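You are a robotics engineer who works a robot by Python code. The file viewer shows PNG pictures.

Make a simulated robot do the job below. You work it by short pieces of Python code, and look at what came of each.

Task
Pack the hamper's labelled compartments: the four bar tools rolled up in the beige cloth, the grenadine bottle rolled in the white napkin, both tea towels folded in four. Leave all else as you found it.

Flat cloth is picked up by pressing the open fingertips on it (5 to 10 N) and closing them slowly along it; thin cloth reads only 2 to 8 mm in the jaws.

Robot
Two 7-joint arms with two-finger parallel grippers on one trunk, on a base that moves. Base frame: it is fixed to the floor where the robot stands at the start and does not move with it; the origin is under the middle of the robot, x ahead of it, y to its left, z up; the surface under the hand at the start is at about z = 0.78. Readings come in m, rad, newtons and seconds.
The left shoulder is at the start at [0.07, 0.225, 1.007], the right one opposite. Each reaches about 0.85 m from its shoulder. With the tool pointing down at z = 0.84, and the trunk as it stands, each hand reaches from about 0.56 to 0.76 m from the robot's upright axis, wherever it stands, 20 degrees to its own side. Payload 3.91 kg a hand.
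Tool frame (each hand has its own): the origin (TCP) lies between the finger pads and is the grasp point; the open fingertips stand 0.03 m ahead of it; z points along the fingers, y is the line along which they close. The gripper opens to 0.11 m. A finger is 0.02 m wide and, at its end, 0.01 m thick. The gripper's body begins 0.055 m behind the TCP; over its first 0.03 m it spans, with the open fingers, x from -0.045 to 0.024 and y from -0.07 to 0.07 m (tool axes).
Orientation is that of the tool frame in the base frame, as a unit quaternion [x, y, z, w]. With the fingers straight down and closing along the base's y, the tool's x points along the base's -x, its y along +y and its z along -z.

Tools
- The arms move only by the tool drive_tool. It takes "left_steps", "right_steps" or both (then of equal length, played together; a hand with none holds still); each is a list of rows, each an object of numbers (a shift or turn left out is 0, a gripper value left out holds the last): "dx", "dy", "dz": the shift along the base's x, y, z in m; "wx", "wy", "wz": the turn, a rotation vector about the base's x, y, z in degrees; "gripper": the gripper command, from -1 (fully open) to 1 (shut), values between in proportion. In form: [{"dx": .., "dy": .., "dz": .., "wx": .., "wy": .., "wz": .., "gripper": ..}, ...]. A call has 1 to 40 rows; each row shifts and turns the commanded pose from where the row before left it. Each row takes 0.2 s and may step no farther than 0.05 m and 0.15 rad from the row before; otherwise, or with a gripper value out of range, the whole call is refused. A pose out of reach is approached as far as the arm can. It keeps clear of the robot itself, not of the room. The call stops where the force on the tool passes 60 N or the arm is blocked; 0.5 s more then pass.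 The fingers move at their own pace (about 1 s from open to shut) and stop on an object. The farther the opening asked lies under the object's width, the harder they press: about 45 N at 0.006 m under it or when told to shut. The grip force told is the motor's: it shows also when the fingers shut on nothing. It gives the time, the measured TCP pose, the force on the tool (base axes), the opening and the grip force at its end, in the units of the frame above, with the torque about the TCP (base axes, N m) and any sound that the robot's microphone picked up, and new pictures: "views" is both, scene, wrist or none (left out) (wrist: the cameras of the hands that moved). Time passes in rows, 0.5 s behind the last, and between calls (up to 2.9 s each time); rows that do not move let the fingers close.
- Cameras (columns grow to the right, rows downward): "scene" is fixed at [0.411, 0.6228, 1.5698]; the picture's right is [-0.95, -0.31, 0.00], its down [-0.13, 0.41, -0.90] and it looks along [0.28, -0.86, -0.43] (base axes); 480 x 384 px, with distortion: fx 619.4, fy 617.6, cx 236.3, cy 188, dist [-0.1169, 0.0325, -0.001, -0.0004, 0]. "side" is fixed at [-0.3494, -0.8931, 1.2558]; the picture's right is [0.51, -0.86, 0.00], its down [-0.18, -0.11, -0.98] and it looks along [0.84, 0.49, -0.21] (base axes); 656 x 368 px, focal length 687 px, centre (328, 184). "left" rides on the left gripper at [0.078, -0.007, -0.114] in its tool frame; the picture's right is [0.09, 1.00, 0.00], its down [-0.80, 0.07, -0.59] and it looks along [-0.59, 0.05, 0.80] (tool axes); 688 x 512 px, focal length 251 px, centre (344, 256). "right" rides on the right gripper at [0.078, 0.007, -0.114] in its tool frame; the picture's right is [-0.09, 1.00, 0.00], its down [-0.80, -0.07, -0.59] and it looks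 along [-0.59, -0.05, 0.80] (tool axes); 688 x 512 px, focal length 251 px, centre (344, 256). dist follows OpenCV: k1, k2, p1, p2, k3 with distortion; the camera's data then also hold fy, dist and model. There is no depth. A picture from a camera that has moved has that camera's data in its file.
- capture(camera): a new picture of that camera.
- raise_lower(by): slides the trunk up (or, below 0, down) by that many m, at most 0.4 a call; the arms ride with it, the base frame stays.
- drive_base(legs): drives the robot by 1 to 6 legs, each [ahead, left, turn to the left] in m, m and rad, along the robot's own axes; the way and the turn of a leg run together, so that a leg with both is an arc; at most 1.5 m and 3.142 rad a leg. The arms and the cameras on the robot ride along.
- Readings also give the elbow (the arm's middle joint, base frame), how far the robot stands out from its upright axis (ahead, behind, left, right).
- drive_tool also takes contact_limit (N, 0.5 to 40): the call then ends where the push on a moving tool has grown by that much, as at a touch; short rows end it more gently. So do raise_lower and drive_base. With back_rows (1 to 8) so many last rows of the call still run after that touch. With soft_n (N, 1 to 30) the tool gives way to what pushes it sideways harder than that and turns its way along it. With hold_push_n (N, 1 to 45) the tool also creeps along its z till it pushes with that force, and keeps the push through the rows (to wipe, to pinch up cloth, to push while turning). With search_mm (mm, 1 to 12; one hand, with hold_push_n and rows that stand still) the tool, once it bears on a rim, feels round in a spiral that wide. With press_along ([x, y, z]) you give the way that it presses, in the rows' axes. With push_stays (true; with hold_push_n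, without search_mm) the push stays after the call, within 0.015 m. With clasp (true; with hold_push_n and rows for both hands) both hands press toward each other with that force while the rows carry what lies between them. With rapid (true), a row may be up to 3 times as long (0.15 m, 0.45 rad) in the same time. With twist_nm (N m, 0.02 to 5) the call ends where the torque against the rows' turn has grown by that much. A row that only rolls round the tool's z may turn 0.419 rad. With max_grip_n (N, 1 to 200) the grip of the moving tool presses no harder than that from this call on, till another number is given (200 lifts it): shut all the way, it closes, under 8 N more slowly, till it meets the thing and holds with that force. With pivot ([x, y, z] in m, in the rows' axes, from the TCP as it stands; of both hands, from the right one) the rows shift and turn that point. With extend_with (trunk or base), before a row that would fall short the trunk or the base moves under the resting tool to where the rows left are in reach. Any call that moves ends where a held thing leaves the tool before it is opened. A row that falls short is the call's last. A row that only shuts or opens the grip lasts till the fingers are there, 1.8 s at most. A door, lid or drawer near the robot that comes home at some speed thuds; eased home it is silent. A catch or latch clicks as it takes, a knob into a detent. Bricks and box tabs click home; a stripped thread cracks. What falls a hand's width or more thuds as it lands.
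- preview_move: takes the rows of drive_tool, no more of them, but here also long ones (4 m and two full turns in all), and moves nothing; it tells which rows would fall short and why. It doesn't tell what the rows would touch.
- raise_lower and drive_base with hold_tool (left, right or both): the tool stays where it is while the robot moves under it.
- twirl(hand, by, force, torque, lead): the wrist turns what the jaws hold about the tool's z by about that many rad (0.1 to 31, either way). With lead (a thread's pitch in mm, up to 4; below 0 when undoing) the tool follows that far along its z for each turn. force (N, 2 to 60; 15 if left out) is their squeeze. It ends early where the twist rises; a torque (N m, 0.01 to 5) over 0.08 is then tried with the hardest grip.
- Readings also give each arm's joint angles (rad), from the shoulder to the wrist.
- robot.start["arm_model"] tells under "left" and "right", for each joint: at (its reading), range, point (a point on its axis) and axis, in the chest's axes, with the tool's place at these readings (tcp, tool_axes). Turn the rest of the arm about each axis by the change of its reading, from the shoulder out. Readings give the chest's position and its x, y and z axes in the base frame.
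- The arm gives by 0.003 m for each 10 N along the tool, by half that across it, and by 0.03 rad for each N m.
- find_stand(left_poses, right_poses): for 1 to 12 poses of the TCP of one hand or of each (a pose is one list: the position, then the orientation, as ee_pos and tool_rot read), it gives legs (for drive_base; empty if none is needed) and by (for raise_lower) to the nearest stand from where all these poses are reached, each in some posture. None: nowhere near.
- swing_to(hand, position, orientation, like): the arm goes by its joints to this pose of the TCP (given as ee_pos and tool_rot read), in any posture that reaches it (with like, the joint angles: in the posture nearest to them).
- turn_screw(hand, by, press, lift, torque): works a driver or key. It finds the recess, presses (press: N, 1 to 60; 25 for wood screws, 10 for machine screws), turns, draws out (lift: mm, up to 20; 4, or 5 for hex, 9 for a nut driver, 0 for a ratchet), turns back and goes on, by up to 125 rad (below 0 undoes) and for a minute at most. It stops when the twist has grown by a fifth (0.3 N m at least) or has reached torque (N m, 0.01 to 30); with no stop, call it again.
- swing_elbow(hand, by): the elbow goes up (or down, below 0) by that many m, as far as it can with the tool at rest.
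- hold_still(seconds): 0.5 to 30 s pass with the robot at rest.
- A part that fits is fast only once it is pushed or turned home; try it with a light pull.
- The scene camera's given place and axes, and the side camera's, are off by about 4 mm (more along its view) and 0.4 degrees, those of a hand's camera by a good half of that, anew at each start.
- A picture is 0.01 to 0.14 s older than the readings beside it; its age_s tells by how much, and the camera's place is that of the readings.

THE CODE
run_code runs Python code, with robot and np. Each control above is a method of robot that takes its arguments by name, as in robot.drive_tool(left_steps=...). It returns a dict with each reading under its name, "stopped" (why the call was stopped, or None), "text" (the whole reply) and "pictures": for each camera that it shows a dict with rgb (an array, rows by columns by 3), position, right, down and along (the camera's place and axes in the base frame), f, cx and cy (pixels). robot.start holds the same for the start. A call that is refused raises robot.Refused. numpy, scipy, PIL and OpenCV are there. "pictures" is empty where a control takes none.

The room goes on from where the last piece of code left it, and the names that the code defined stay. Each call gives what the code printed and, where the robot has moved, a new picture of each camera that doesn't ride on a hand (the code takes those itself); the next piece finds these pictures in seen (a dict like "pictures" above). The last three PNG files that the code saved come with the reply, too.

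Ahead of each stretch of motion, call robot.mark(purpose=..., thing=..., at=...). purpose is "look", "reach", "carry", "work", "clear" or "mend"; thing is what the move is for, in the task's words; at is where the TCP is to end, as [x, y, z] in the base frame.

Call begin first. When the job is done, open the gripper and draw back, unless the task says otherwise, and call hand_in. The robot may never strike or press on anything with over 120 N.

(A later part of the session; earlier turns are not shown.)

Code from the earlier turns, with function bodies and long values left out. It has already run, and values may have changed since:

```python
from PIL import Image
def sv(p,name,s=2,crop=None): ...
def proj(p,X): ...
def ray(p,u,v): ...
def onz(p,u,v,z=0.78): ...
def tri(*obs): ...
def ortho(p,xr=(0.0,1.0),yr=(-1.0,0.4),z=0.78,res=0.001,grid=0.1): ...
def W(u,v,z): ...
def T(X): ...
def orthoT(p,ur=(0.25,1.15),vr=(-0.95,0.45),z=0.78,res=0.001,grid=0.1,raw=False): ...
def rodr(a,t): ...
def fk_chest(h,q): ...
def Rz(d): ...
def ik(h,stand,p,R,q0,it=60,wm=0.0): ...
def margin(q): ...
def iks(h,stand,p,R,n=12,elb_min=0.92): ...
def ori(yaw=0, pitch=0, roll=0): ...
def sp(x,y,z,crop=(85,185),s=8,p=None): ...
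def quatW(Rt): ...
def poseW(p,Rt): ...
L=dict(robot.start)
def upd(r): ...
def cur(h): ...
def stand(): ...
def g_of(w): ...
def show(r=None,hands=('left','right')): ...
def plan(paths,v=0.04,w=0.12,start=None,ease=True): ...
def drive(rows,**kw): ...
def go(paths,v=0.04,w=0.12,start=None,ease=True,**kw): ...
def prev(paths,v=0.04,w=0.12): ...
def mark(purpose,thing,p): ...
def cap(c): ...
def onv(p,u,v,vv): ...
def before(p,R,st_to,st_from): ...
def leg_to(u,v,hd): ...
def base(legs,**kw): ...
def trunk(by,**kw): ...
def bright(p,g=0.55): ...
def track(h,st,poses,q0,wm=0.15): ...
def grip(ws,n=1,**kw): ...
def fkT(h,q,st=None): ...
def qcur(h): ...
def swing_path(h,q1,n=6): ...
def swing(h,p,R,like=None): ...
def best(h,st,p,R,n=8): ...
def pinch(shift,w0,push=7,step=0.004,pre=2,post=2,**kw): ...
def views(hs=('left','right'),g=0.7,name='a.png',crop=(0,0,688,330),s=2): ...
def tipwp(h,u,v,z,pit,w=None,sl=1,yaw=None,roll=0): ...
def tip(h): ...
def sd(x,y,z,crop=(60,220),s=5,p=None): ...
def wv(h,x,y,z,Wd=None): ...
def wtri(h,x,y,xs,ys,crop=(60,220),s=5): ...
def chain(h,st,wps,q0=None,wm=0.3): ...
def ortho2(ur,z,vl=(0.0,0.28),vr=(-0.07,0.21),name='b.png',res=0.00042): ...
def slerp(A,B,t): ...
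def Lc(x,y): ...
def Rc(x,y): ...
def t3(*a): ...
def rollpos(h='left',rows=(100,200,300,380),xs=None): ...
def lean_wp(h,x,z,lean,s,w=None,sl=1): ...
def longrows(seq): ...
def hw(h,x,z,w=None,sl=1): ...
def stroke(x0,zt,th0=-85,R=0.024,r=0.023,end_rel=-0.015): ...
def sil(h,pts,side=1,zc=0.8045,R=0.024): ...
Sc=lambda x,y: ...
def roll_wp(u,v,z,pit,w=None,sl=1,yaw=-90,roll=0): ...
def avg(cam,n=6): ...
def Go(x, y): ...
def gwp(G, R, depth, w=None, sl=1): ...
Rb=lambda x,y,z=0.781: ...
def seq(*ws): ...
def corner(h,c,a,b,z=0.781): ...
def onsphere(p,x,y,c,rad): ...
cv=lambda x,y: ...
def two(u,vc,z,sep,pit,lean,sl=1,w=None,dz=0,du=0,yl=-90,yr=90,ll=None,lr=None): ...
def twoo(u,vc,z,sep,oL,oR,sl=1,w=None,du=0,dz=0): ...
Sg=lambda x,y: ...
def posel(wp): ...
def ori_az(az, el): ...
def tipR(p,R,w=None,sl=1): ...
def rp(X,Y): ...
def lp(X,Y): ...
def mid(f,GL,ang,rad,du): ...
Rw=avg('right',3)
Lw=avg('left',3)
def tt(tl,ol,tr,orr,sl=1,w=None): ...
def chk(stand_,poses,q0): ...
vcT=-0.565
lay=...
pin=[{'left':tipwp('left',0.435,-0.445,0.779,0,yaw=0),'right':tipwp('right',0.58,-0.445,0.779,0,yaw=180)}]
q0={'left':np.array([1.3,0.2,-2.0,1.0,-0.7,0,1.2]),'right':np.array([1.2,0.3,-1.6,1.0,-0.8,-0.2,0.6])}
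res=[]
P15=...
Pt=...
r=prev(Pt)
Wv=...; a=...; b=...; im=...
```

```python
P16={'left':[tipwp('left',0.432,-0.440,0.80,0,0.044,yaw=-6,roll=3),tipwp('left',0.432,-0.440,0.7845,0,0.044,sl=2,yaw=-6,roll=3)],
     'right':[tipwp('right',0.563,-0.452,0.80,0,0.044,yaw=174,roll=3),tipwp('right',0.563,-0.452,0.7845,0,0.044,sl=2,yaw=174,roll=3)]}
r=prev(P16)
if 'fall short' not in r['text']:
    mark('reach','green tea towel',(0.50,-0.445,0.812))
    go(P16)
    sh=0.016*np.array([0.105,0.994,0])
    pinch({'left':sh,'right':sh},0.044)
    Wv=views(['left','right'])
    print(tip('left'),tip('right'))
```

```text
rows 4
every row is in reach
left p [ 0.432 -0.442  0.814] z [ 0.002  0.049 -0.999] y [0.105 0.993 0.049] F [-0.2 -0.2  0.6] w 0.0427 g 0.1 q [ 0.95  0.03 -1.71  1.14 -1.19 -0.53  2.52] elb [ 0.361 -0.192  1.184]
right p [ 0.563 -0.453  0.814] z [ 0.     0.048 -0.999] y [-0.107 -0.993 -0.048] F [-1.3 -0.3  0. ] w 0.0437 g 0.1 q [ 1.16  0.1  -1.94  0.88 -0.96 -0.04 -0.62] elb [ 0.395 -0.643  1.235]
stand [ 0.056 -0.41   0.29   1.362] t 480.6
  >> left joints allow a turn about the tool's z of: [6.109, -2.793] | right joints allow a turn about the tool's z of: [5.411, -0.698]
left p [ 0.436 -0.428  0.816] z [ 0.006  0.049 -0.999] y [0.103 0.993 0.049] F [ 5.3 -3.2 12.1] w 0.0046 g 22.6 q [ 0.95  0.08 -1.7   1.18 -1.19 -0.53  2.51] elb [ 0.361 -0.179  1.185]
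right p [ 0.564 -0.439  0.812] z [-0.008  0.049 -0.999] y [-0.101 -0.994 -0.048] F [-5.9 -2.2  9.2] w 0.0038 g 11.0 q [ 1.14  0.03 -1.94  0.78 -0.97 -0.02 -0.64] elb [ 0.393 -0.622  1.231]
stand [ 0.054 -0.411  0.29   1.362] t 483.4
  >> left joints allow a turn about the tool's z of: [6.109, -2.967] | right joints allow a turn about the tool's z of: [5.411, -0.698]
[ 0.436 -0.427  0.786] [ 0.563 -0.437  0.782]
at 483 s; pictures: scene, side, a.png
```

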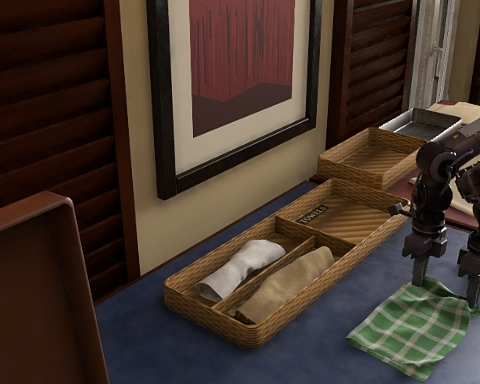

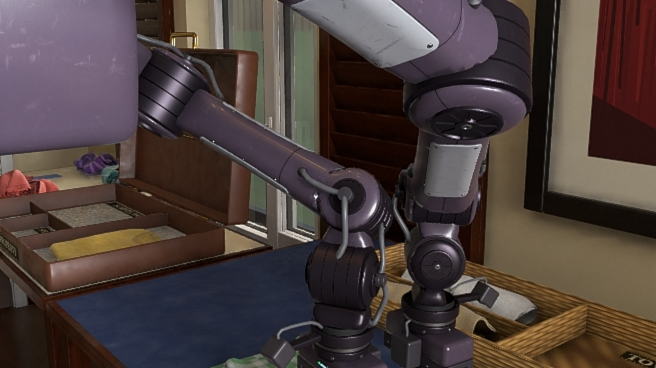

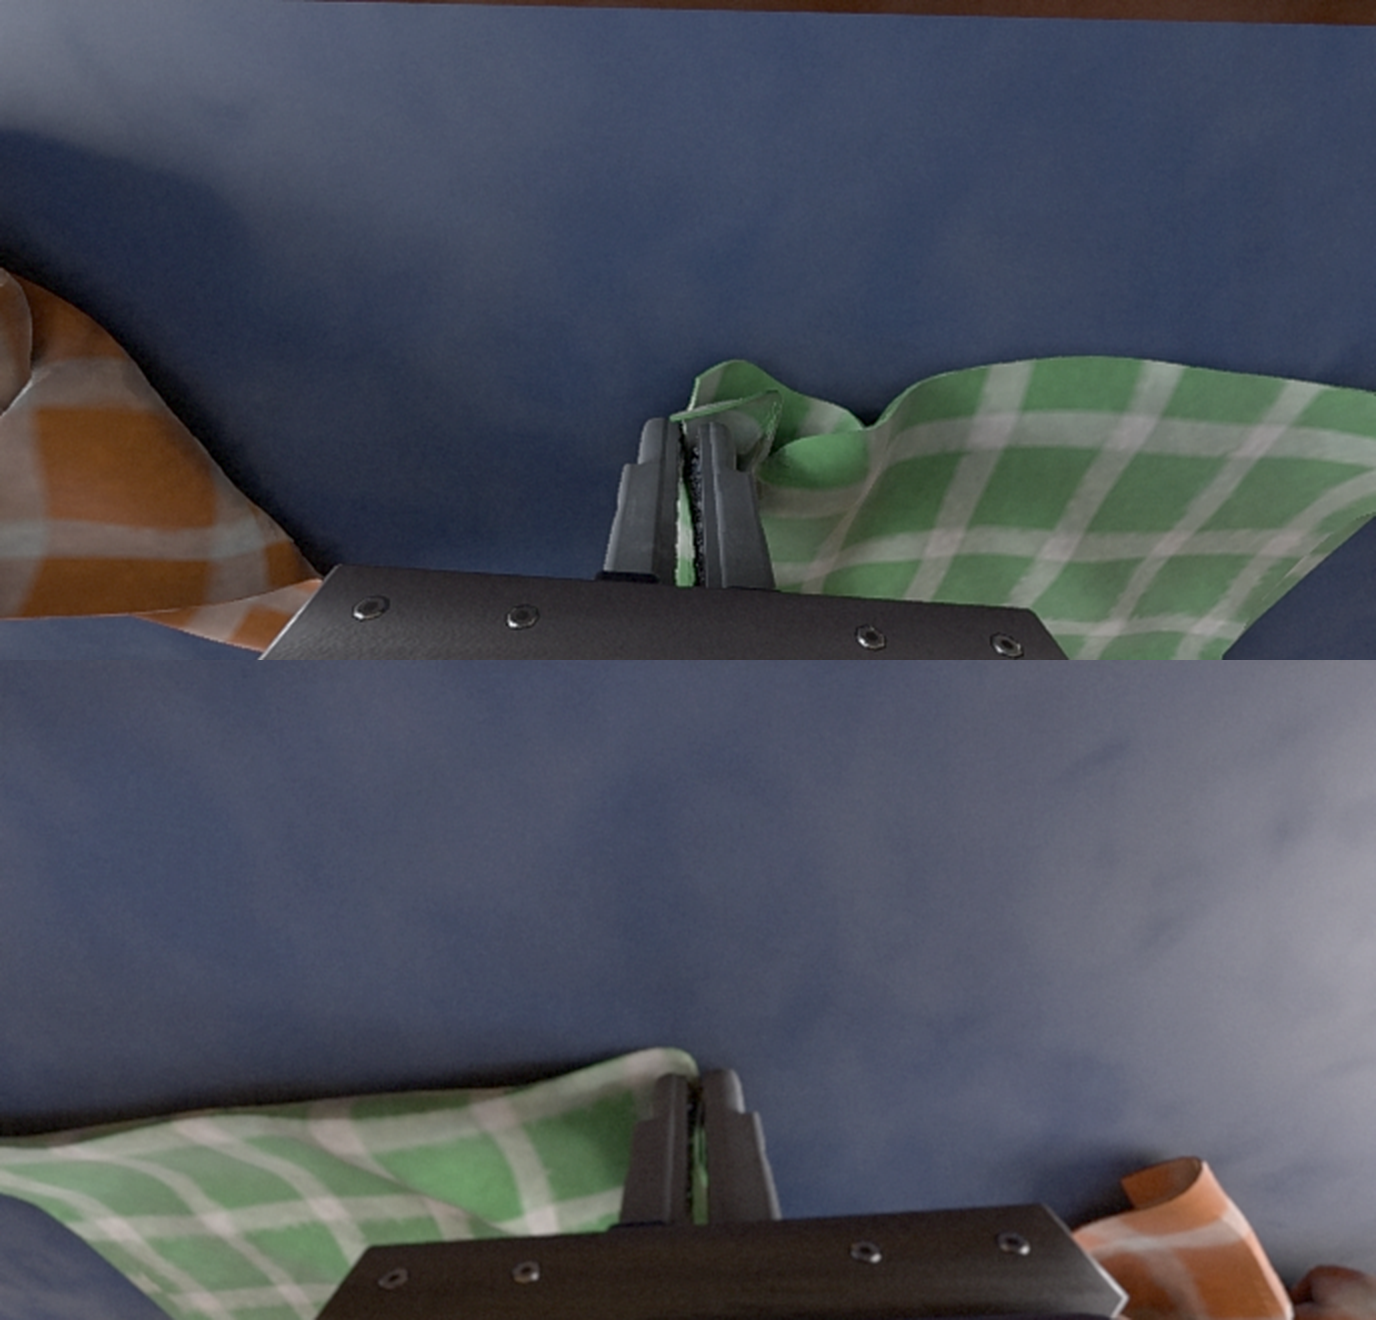

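```python
P17={'left':[tipwp('left',0.44,-0.415,0.86,0,None,yaw=-10,roll=0)],'right':[tipwp('right',0.562,-0.437,0.86,0,None,yaw=170,roll=0)]}
r=prev(P17)
mark('carry','green tea towel',(0.52,-0.40,1.15))
go(P17,v=0.03)
Wv=views(['left','right'])
S=avg('scene',3); sv(S,'s.png',4,crop=(300,200,480,384)); Dd=avg('side',3); sv(Dd,'d.png',4,crop=(200,230,480,368))
```

```text
rows 4
every row is in reach
left p [ 0.438 -0.412  0.886] z [-0.004 -0.    -1.   ] y [ 0.176  0.984 -0.001] F [ 2.1 -1.  -0.7] w 0.0021 g 44.7 q [ 1.03  0.22 -1.6   1.45 -1.35 -0.5   2.57] elb [ 0.372 -0.137  1.209]
right p [ 0.562 -0.436  0.887] z [ 0.008  0.003 -1.   ] y [-0.174 -0.985 -0.004] F [-4.2  1.6 -1.1] w 0.0038 g 11.0 q [ 1.28  0.13 -1.84  1.07 -1.15 -0.12 -0.43] elb [ 0.408 -0.652  1.27 ]
stand [ 0.056 -0.41   0.29   1.362] t 484.8
  >> left joints allow a turn about the tool's z of: [6.109, -0.524] | right joints allow a turn about the tool's z of: [2.793, -0.698]
at 485 s; pictures: scene, side, a.png, s.png, d.png
```

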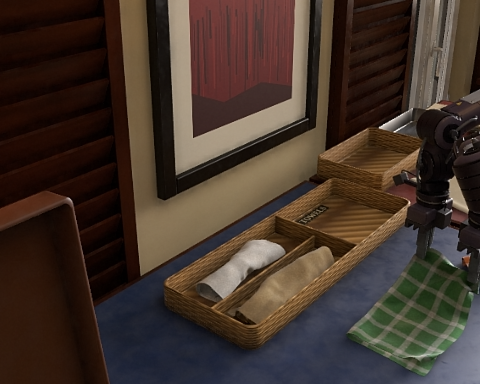

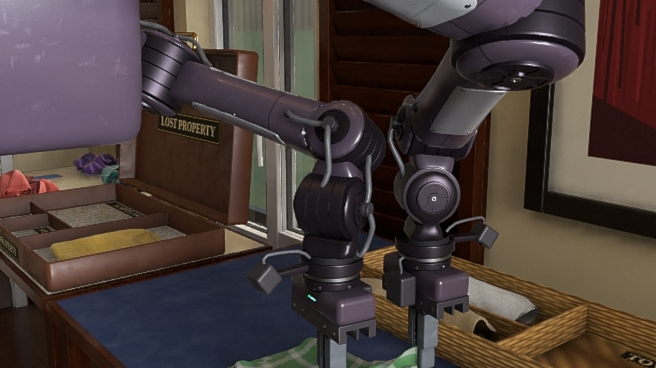

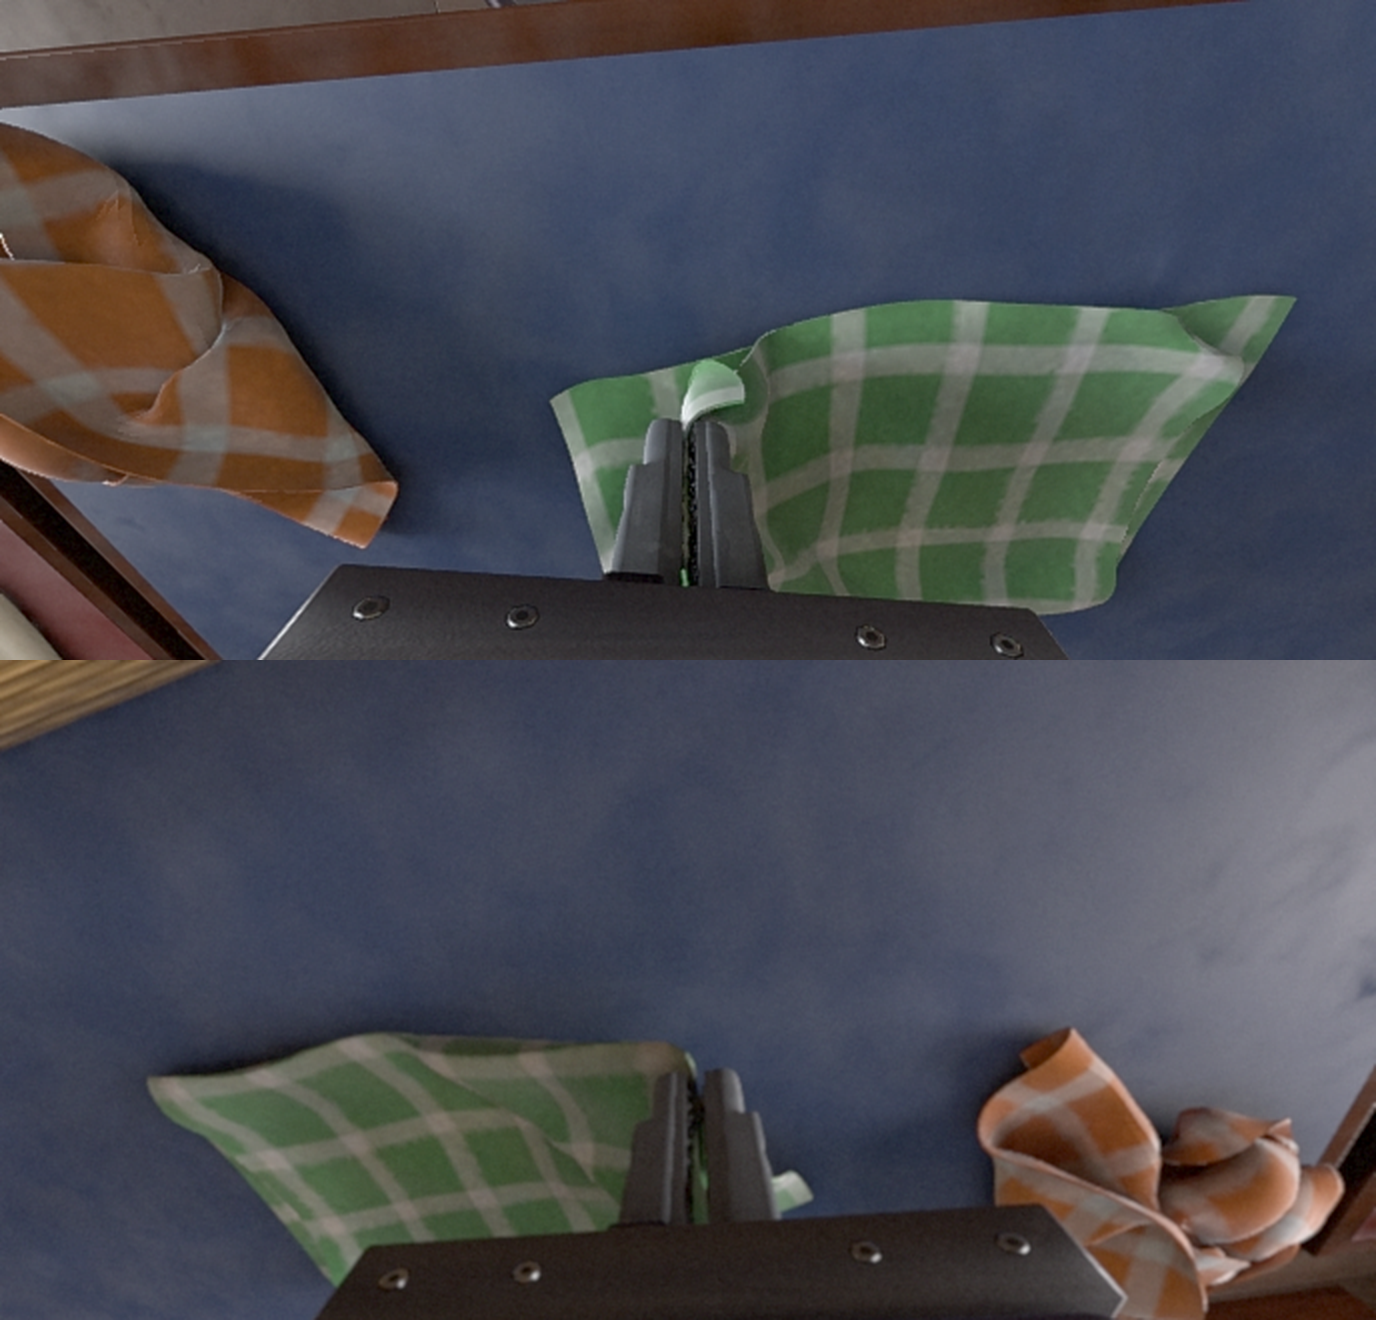

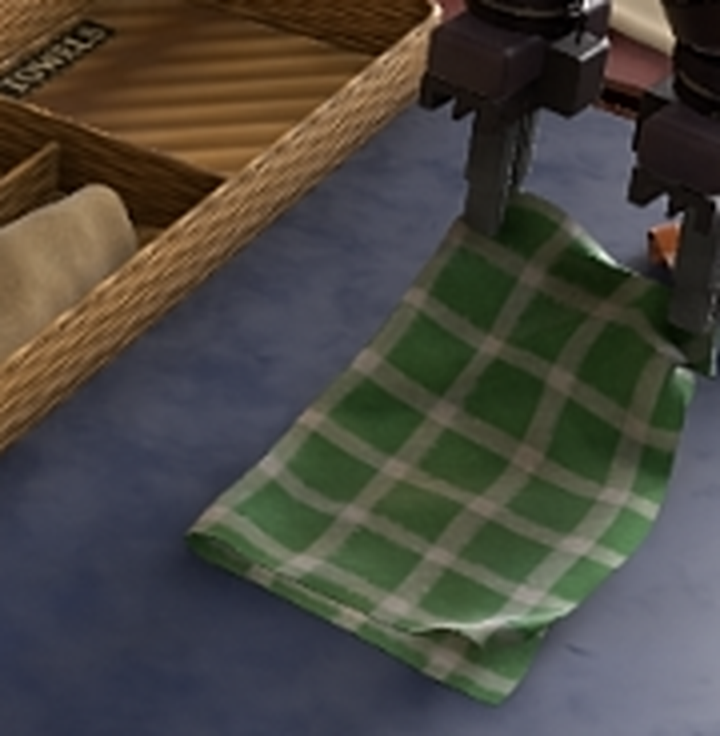

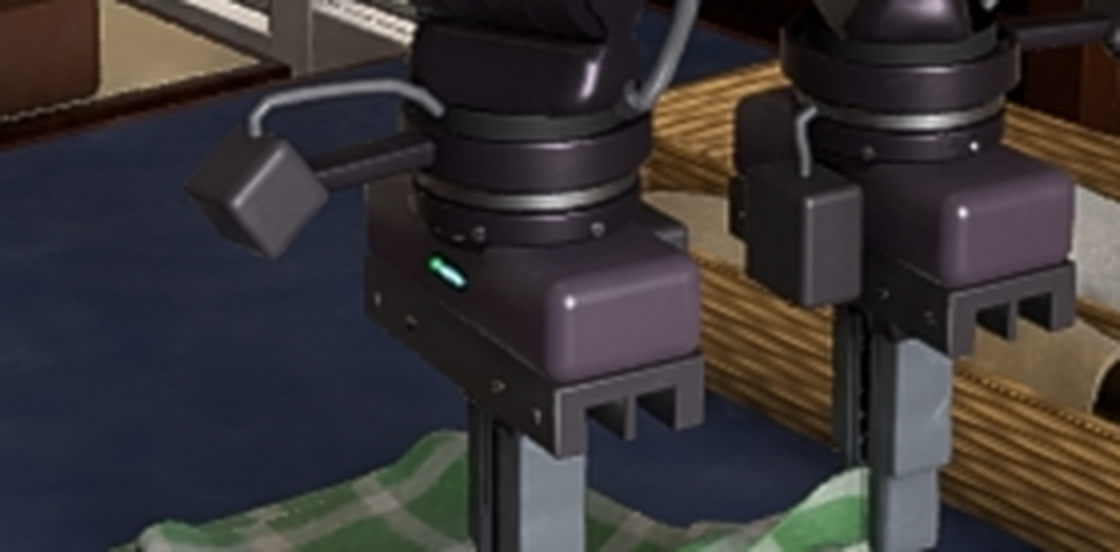

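```python
print('D',wv('left',552,400,0.783),'edge',wv('left',660,372,0.783),wv('left',600,555,0.80))
P18={'left':[tipwp('left',0.443,-0.412,0.795,0,None,yaw=-6,roll=2)],'right':[tipwp('right',0.561,-0.434,0.79,0,None,yaw=174,roll=0)]}
r=prev(P18)
mark('mend','green tea towel',(0.44,-0.42,0.815))
go(P18,v=0.03)
Wv={h:avg(h,3) for h in ('left','right')}
Image.fromarray(bright(Wv['left'],0.7)).crop((230,130,480,300)).resize((1250,850),Image.LANCZOS).save('z.png')
a=orthoT(Wv['left'],(0.38,0.52),(-0.51,-0.34),0.782,0.0002,0.02); a=Image.fromarray((255*(np.asarray(a)/255.)**0.7).astype(np.uint8)); a.save('o.png')
```

```text
D [ 0.451 -0.477  0.783] edge [ 0.442 -0.425  0.783] [ 0.532 -0.468  0.8  ]
rows 4
every row is in reach
left p [ 0.443 -0.413  0.824] z [ 0.002  0.034 -0.999] y [0.105 0.994 0.034] F [ 0.2 -0.   3. ] w 0.0021 g 45.3 q [ 0.95  0.14 -1.66  1.23 -1.21 -0.54  2.49] elb [ 0.361 -0.16   1.186]
right p [ 0.561 -0.434  0.82 ] z [-0.     0.002 -1.   ] y [-0.105 -0.994 -0.002] F [-0.3  1.2  0.6] w 0.0038 g 11.0 q [ 1.16  0.01 -1.93  0.81 -1.03 -0.07 -0.6 ] elb [ 0.394 -0.617  1.235]
stand [ 0.056 -0.41   0.29   1.362] t 486.3
  >> left joints allow a turn about the tool's z of: [0.0, -2.618] | right joints allow a turn about the tool's z of: [2.793, 0.0]
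at 486 s; pictures: scene, side, z.png, o.png
```

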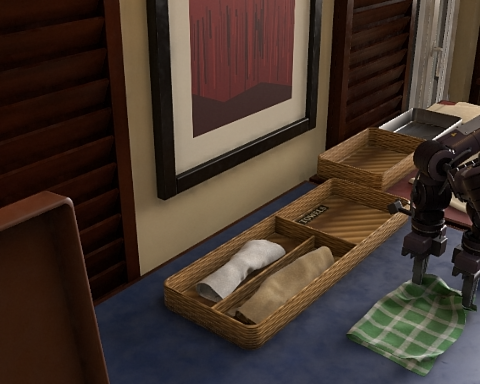

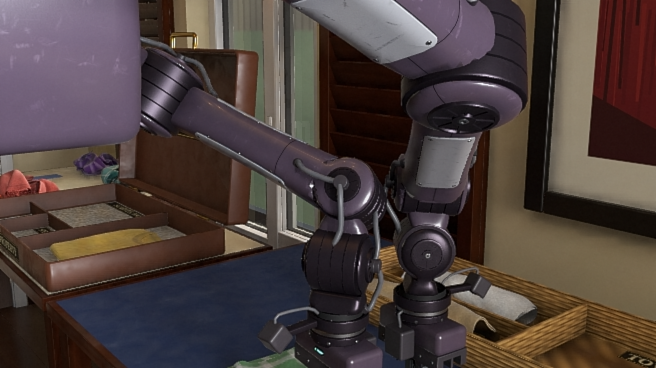

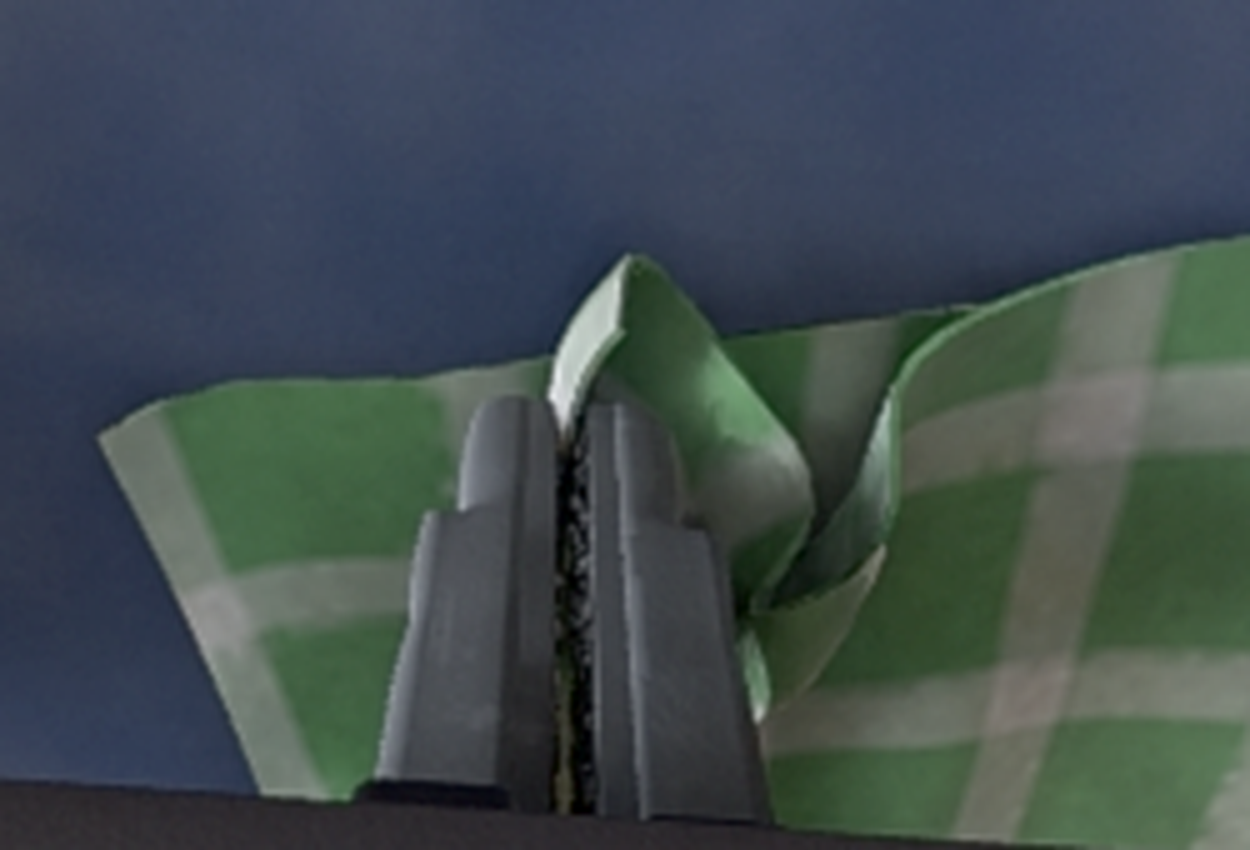

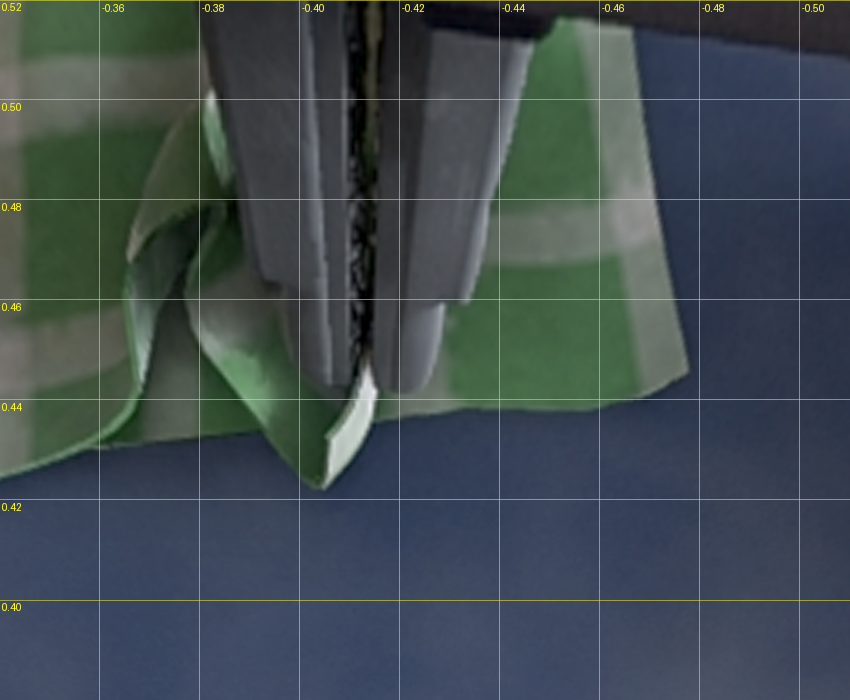

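```python
Rrr=ori(174,-8,0)
P19={'left':[tipwp('left',0.452,-0.441,0.792,0,None,yaw=0,roll=2)],'right':[tipR((0.562,-0.436,0.79),Rrr)]}
P20={'left':[tipwp('left',0.455,-0.444,0.797,0,0.039,yaw=2,roll=2)]}
r=prev({'left':P19['left']+P20['left']+[tipwp('left',0.456,-0.444,0.779,0,0.039,yaw=2,roll=2)],'right':P19['right']*3})
if 'fall short' not in r['text']:
    go(P19,v=0.03); go(P20,v=0.03)
    Wv={h:avg(h,3) for h in ('left','right')}
    Image.fromarray(bright(Wv['left'],0.7)).crop((230,130,480,300)).resize((1250,850),Image.LANCZOS).save('z.png')
    a=orthoT(Wv['left'],(0.38,0.52),(-0.51,-0.34),0.782,0.0002,0.02); a=Image.fromarray((255*(np.asarray(a)/255.)**0.7).astype(np.uint8)); a.save('o.png')
```

```text
rows 6
every row is in reach
left p [ 0.453 -0.442  0.822] z [-0.011  0.041 -0.999] y [-0.005  0.999  0.041] F [-1.4  2.7  4.3] w 0.0021 g 44.8 q [ 0.43 -0.03 -0.79  1.1  -1.18 -1.29  1.9 ] elb [ 0.256 -0.206  1.095]
right p [ 0.567 -0.436  0.82 ] z [-0.139 -0.001 -0.99 ] y [-0.105 -0.994  0.015] F [-1.2  0.7  0.6] w 0.0035 g 11.1 q [ 1.12 -0.2  -2.    0.37 -1.14  0.21 -0.77] elb [ 0.379 -0.555  1.226]
stand [ 0.055 -0.41   0.29   1.361] t 489.5
  >> left joints allow a turn about the tool's z of: [1.222, -2.618] | right joints allow a turn about the tool's z of: [2.618, -2.618]
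left p [ 0.455 -0.445  0.826] z [ 0.005  0.025 -1.   ] y [-0.028  0.999  0.025] F [ 1.2  1.9 -0.2] w 0.0392 g 0.0 q [ 0.43 -0.02 -0.79  1.12 -1.16 -1.29  1.92] elb [ 0.254 -0.204  1.094]
stand [ 0.056 -0.41   0.29   1.361] t 490.8
  >> left joints allow a turn about the tool's z of: [1.047, -2.618]
at 491 s; pictures: scene, side, z.png, o.png
```

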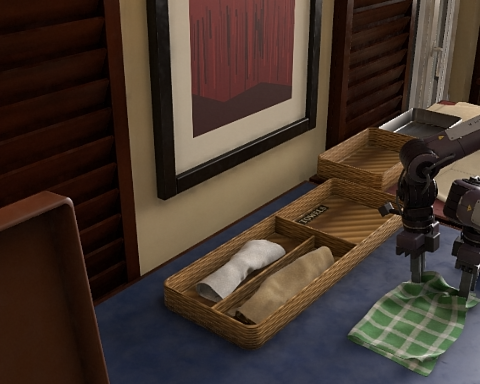

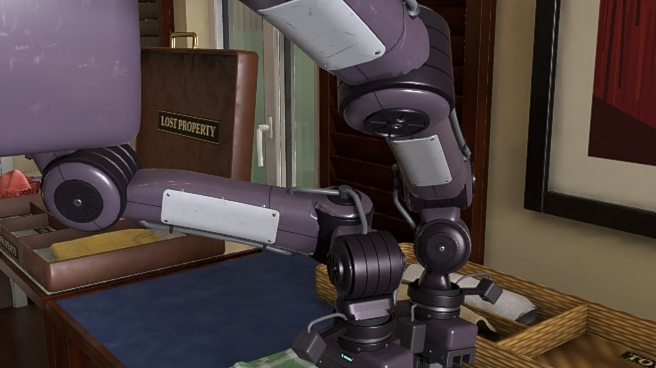

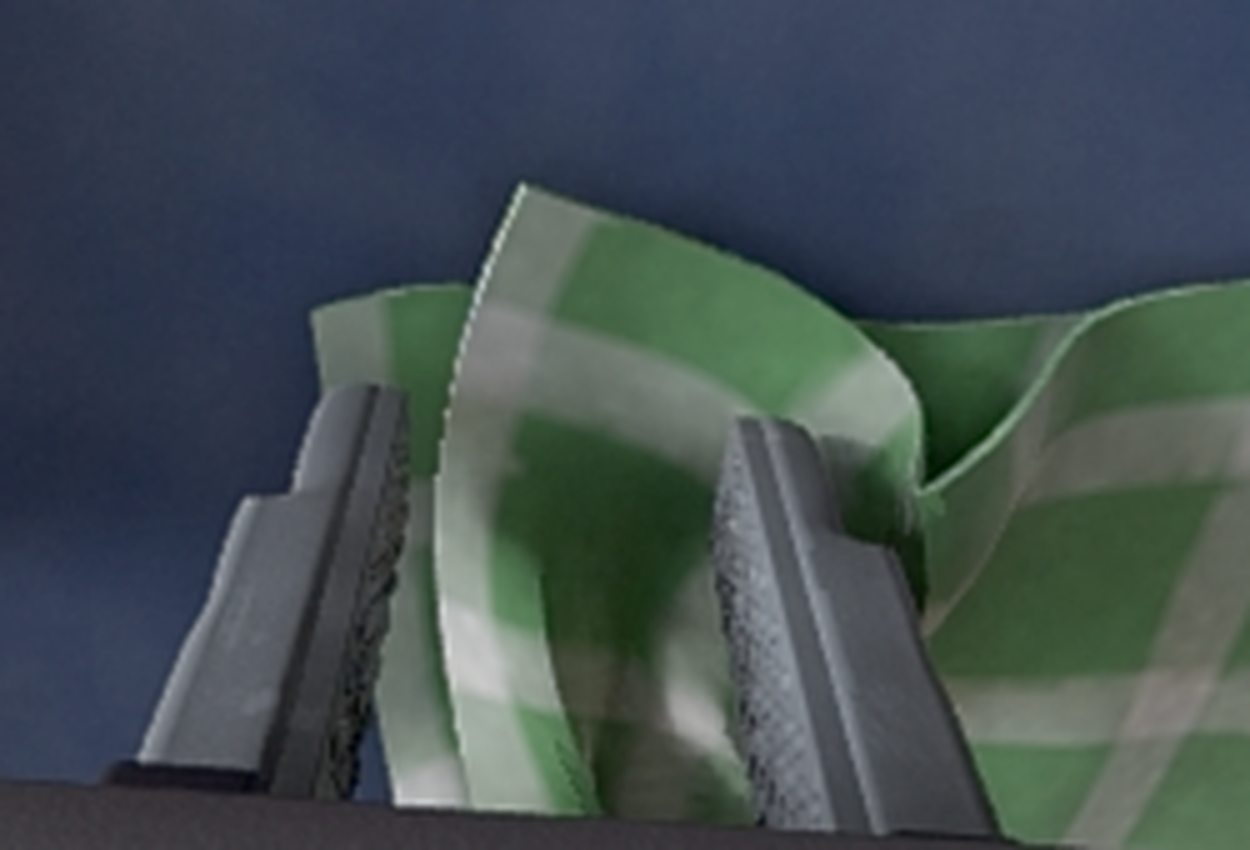

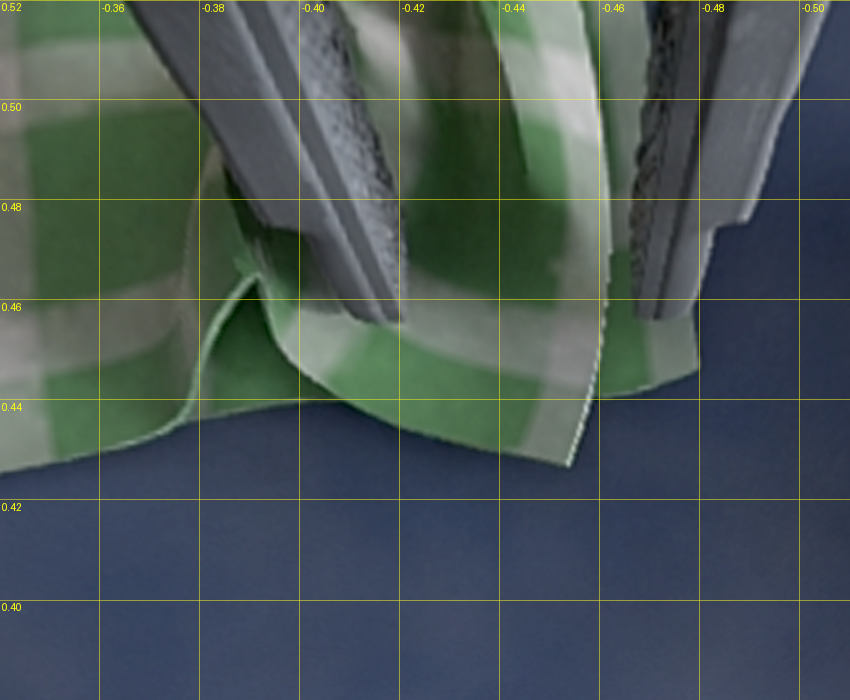

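```python
P21={'left':[tipwp('left',0.459,-0.4435,0.7855,0,0.039,sl=1.5,yaw=0,roll=2)]}
r=prev(P21)
if 'fall short' not in r['text']:
    go(P21,v=0.03)
    pinch({'left':[0,0.014,0]},0.039,post=4)
    Wv={h:avg(h,3) for h in ('left','right')}
    Image.fromarray(bright(Wv['left'],0.7)).crop((230,130,480,300)).resize((1250,850),Image.LANCZOS).save('z.png')
    print(tip('left'),tip('right'))
```

```text
rows 3
every row is in reach
left p [ 0.459 -0.444  0.816] z [ 0.006  0.038 -0.999] y [-0.003  0.999  0.038] F [-0.9  1.   0. ] w 0.0392 g 0.1 q [ 0.45 -0.02 -0.84  1.08 -1.11 -1.25  1.87] elb [ 0.261 -0.204  1.097]
stand [ 0.056 -0.41   0.29   1.361] t 491.9
  >> left joints allow a turn about the tool's z of: [1.222, -2.443]
left p [ 0.459 -0.432  0.813] z [ 0.005  0.031 -1.   ] y [0.001 1.    0.031] F [ 0.6 -1.3  7.9] w 0.0028 g 31.6 q [ 0.44  0.01 -0.83  1.1  -1.12 -1.24  1.85] elb [ 0.259 -0.194  1.095]
stand [ 0.055 -0.41   0.29   1.361] t 494.6
  >> left joints allow a turn about the tool's z of: [2.443, -2.618]
[ 0.459 -0.431  0.783] [ 0.563 -0.436  0.79 ]
at 495 s; pictures: scene, side, z.png
```

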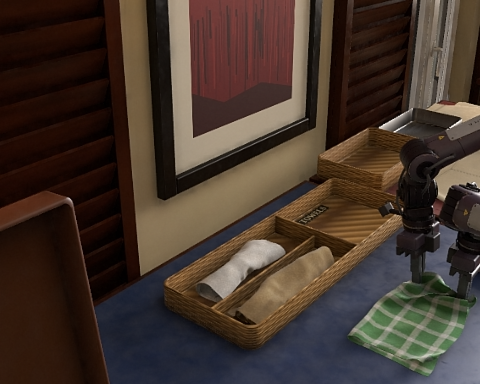

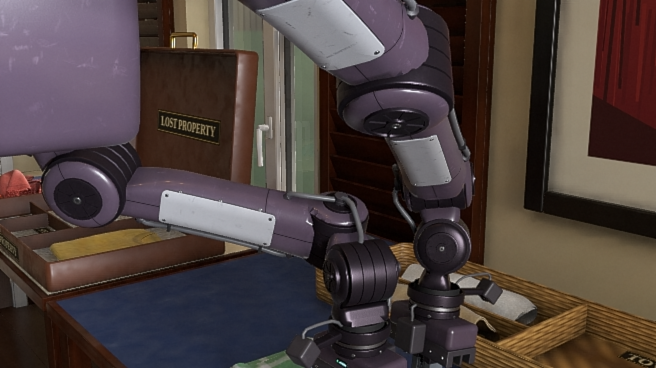

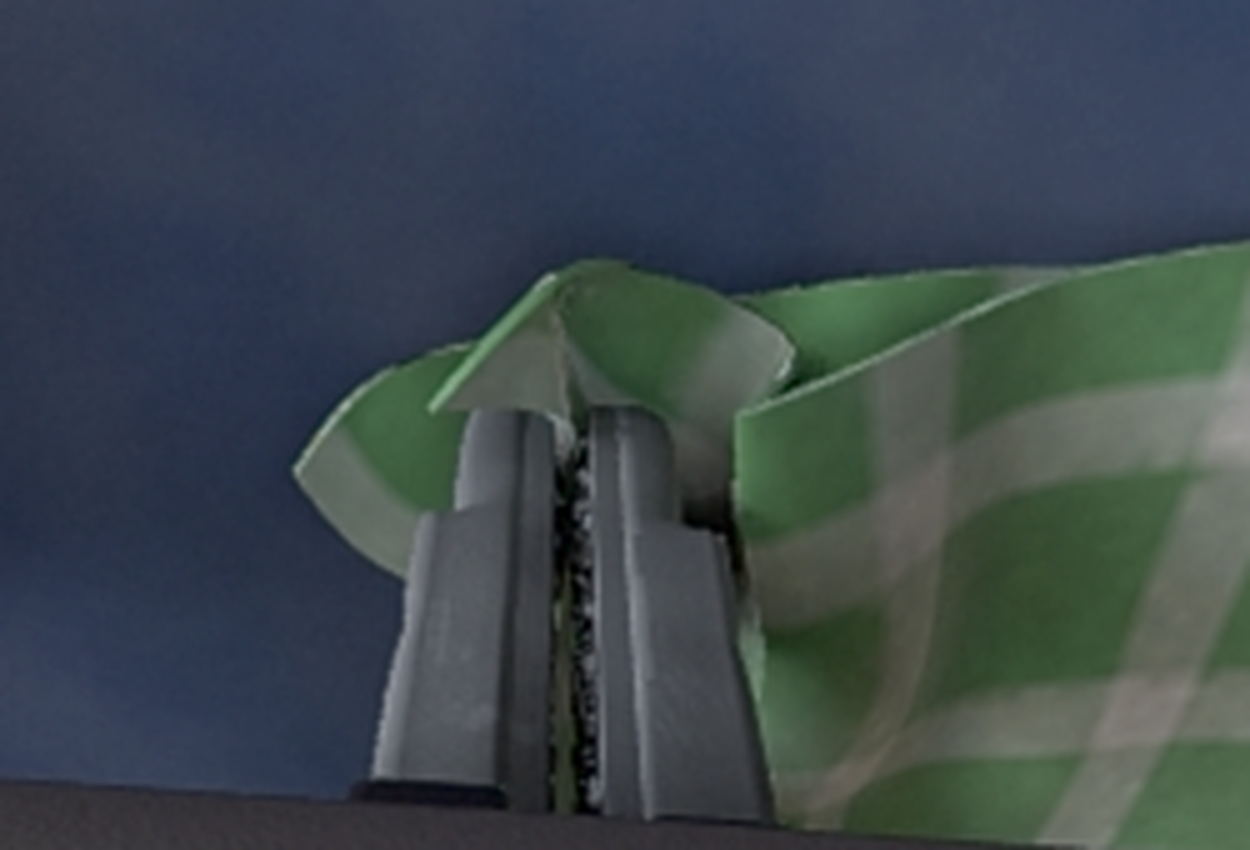

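```python
print(T(onz(Wv['left'],230+295/5,130+470/5,0.783)))
pl,Rl=cur('left'); pr,Rr=cur('right')
P22={'left':[(pl+[0,0.002,0.045],Rl,None,1.5)],'right':[(pr+[-0.002,0.002,0.038],Rr,None,1.5)]}
go(P22,v=0.03)
Wv={h:avg(h,3) for h in ('left','right')}
Image.fromarray(bright(Wv['left'],0.7)).crop((230,130,480,300)).resize((1250,850),Image.LANCZOS).save('z.png')
S=avg('scene',3); sv(S,'s.png',4,crop=(300,200,480,384))
```

```text
[ 0.465 -0.467  0.783]
left p [ 0.459 -0.428  0.856] z [ 0.004  0.035 -0.999] y [0.001 0.999 0.035] F [ 0.   0.2 -0.9] w 0.0024 g 31.1 q [ 0.33 -0.08 -0.56  1.22 -1.32 -1.5   1.87] elb [ 0.231 -0.218  1.084]
right p [ 0.565 -0.434  0.858] z [-0.137 -0.    -0.991] y [-0.107 -0.994  0.015] F [-1.1  0.9 -0.3] w 0.0035 g 11.4 q [ 1.21 -0.05 -1.88  0.68 -1.2   0.09 -0.68] elb [ 0.399 -0.597  1.25 ]
stand [ 0.056 -0.41   0.29   1.361] t 496.8
  >> left joints allow a turn about the tool's z of: [5.061, -2.967] | right joints allow a turn about the tool's z of: [2.443, -2.793]
at 497 s; pictures: scene, side, z.png, s.png
```

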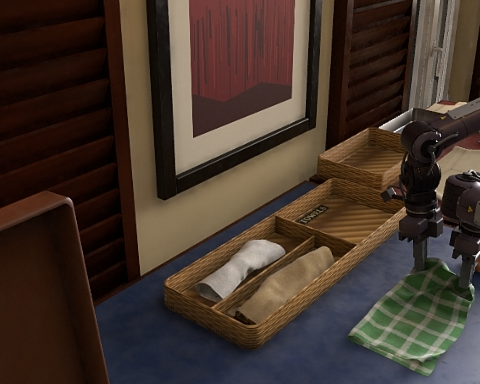

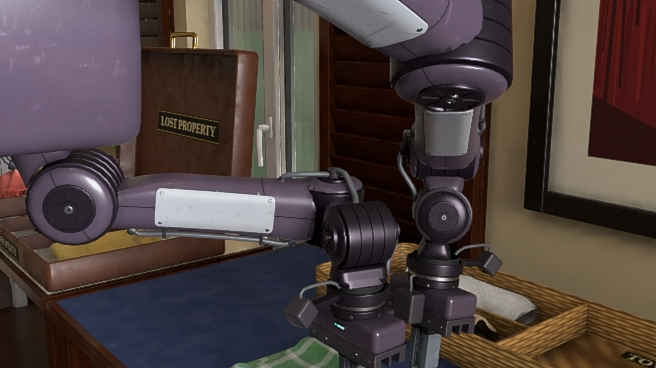

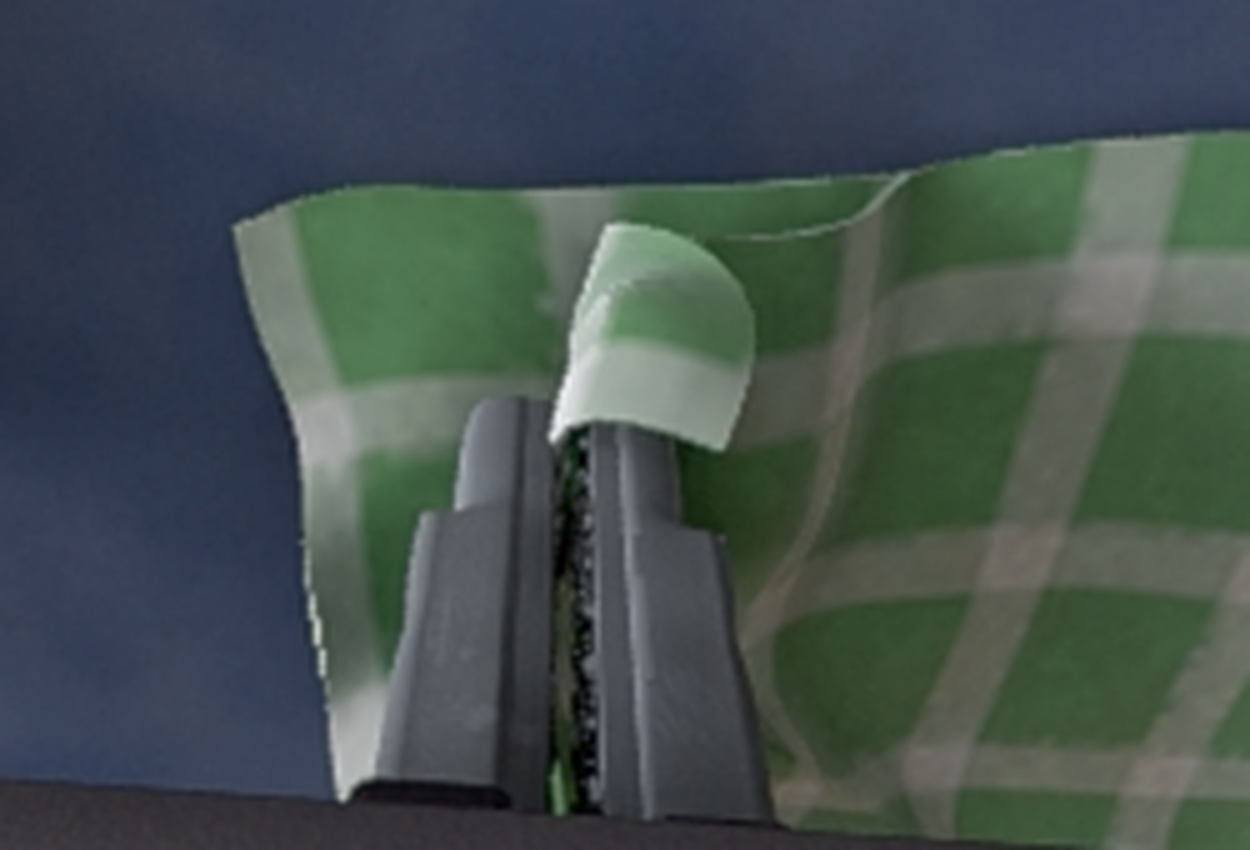

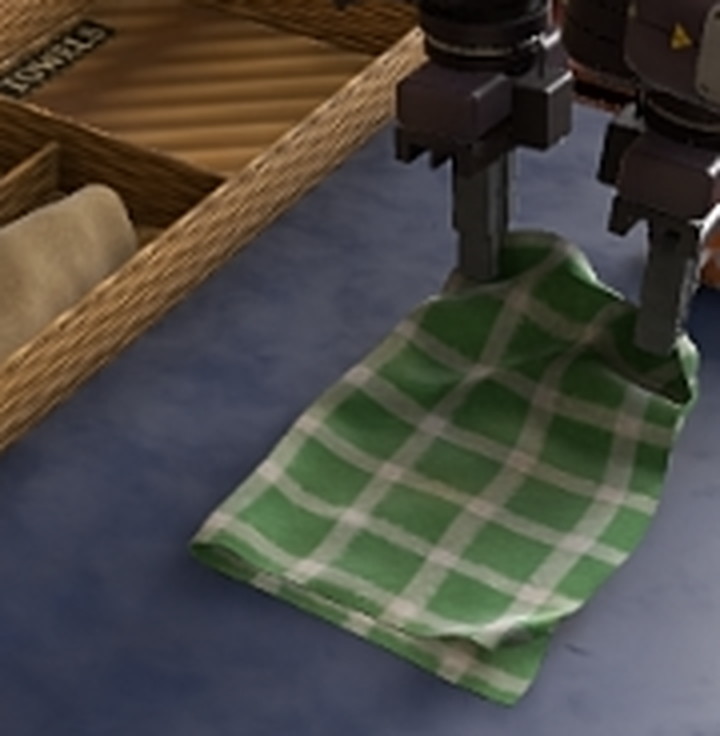

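```python
pl,Rl=cur('left'); pr,Rr=cur('right')
RLg=ori_az(-30,5)
P23={'left':[(pl+[-0.02,0.005,0.035],Rl,0.04),tipR((0.40,-0.34,0.93),slerp(Rl,RLg,0.45),0.05),tipR((0.45,-0.32,0.965),RLg,0.06)],
     'right':[(pr+[0.005,0,0.03],Rr,None),tipwp('right',0.585,-0.425,0.99,8,None,yaw=135,roll=5),tipwp('right',0.60,-0.43,1.125,28,None,yaw=90,roll=12)]}
r=prev(P23)
```

```text
rows 18
every row is in reach
at 497 s; pictures: scene, side
```

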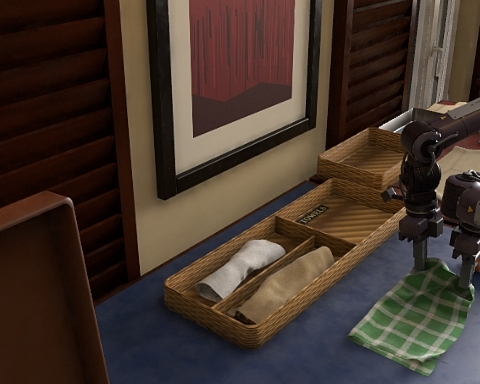

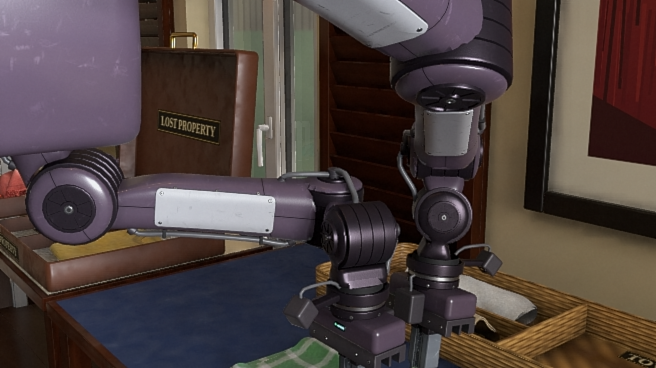

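```python
mark('mend','green tea towel',(0.59,-0.43,1.15))
drive({'left':[{'gripper':g_of(0.03)},{'dx':0.0}]})
go(P23)
def look2(lc=(230,0,470,290),rc=(180,0,440,290),rotl=True,rotr=False,s=3.4):
    global Lw,Rw,S,Dd
    Lw=avg('left',3); Rw=avg('right',3); S=avg('scene',3); Dd=avg('side',3)
    a=Image.fromarray(bright(Lw,0.7)).crop(lc); a=a.resize((int(a.width*s),int(a.height*s)),Image.LANCZOS)
    b=Image.fromarray(bright(Rw,0.7)).crop(rc); b=b.resize((int(b.width*s),int(b.height*s)),Image.LANCZOS)
    if rotl: a=a.rotate(180)
    if rotr: b=b.rotate(180)
    im=Image.new('RGB',(a.width+b.width,max(a.height,b.height))); im.paste(a,(0,0)); im.paste(b,(a.width,0)); im.save('z.png')
    def lp(X,Y): return (Lw,lc[2]-X/s,lc[3]-Y/s) if rotl else (Lw,lc[0]+X/s,lc[1]+Y/s)
    def rp(X,Y):
        X=X-a.width
        return (Rw,rc[2]-X/s,rc[3]-Y/s) if rotr else (Rw,rc[0]+X/s,rc[1]+Y/s)
    return lp,rp
lp,rp=look2(lc=(220,0,470,290),rc=(280,0,540,290))
sv(S,'s.png',4,crop=(320,120,480,360)); sv(Dd,'d.png',2)
```

```text
left p [ 0.424 -0.304  0.968] z [ 0.866 -0.492 -0.087] y [ 0.493  0.87  -0.006] F [-6.7 -0.8 -0.2] w 0.0605 g 0.1 q [ 0.55  0.88 -2.02  1.87  1.22 -0.05  0.71] elb [0.215 0.037 1.182]
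right p [ 0.586 -0.436  1.151] z [ 0.469  0.184 -0.864] y [-0.883  0.095 -0.46 ] F [-2.6  0.8 -0.6] w 0.0035 g 10.1 q [ 1.63  0.52 -1.55  1.83 -1.28 -0.36  1.32] elb [ 0.393 -0.765  1.377]
stand [ 0.055 -0.409  0.29   1.361] t 503.7
  >> left joints allow a turn about the tool's z of: [3.665, -2.269] | right joints allow a turn about the tool's z of: [1.745, -4.712]
at 504 s; pictures: scene, side, z.png, s.png, d.png
```

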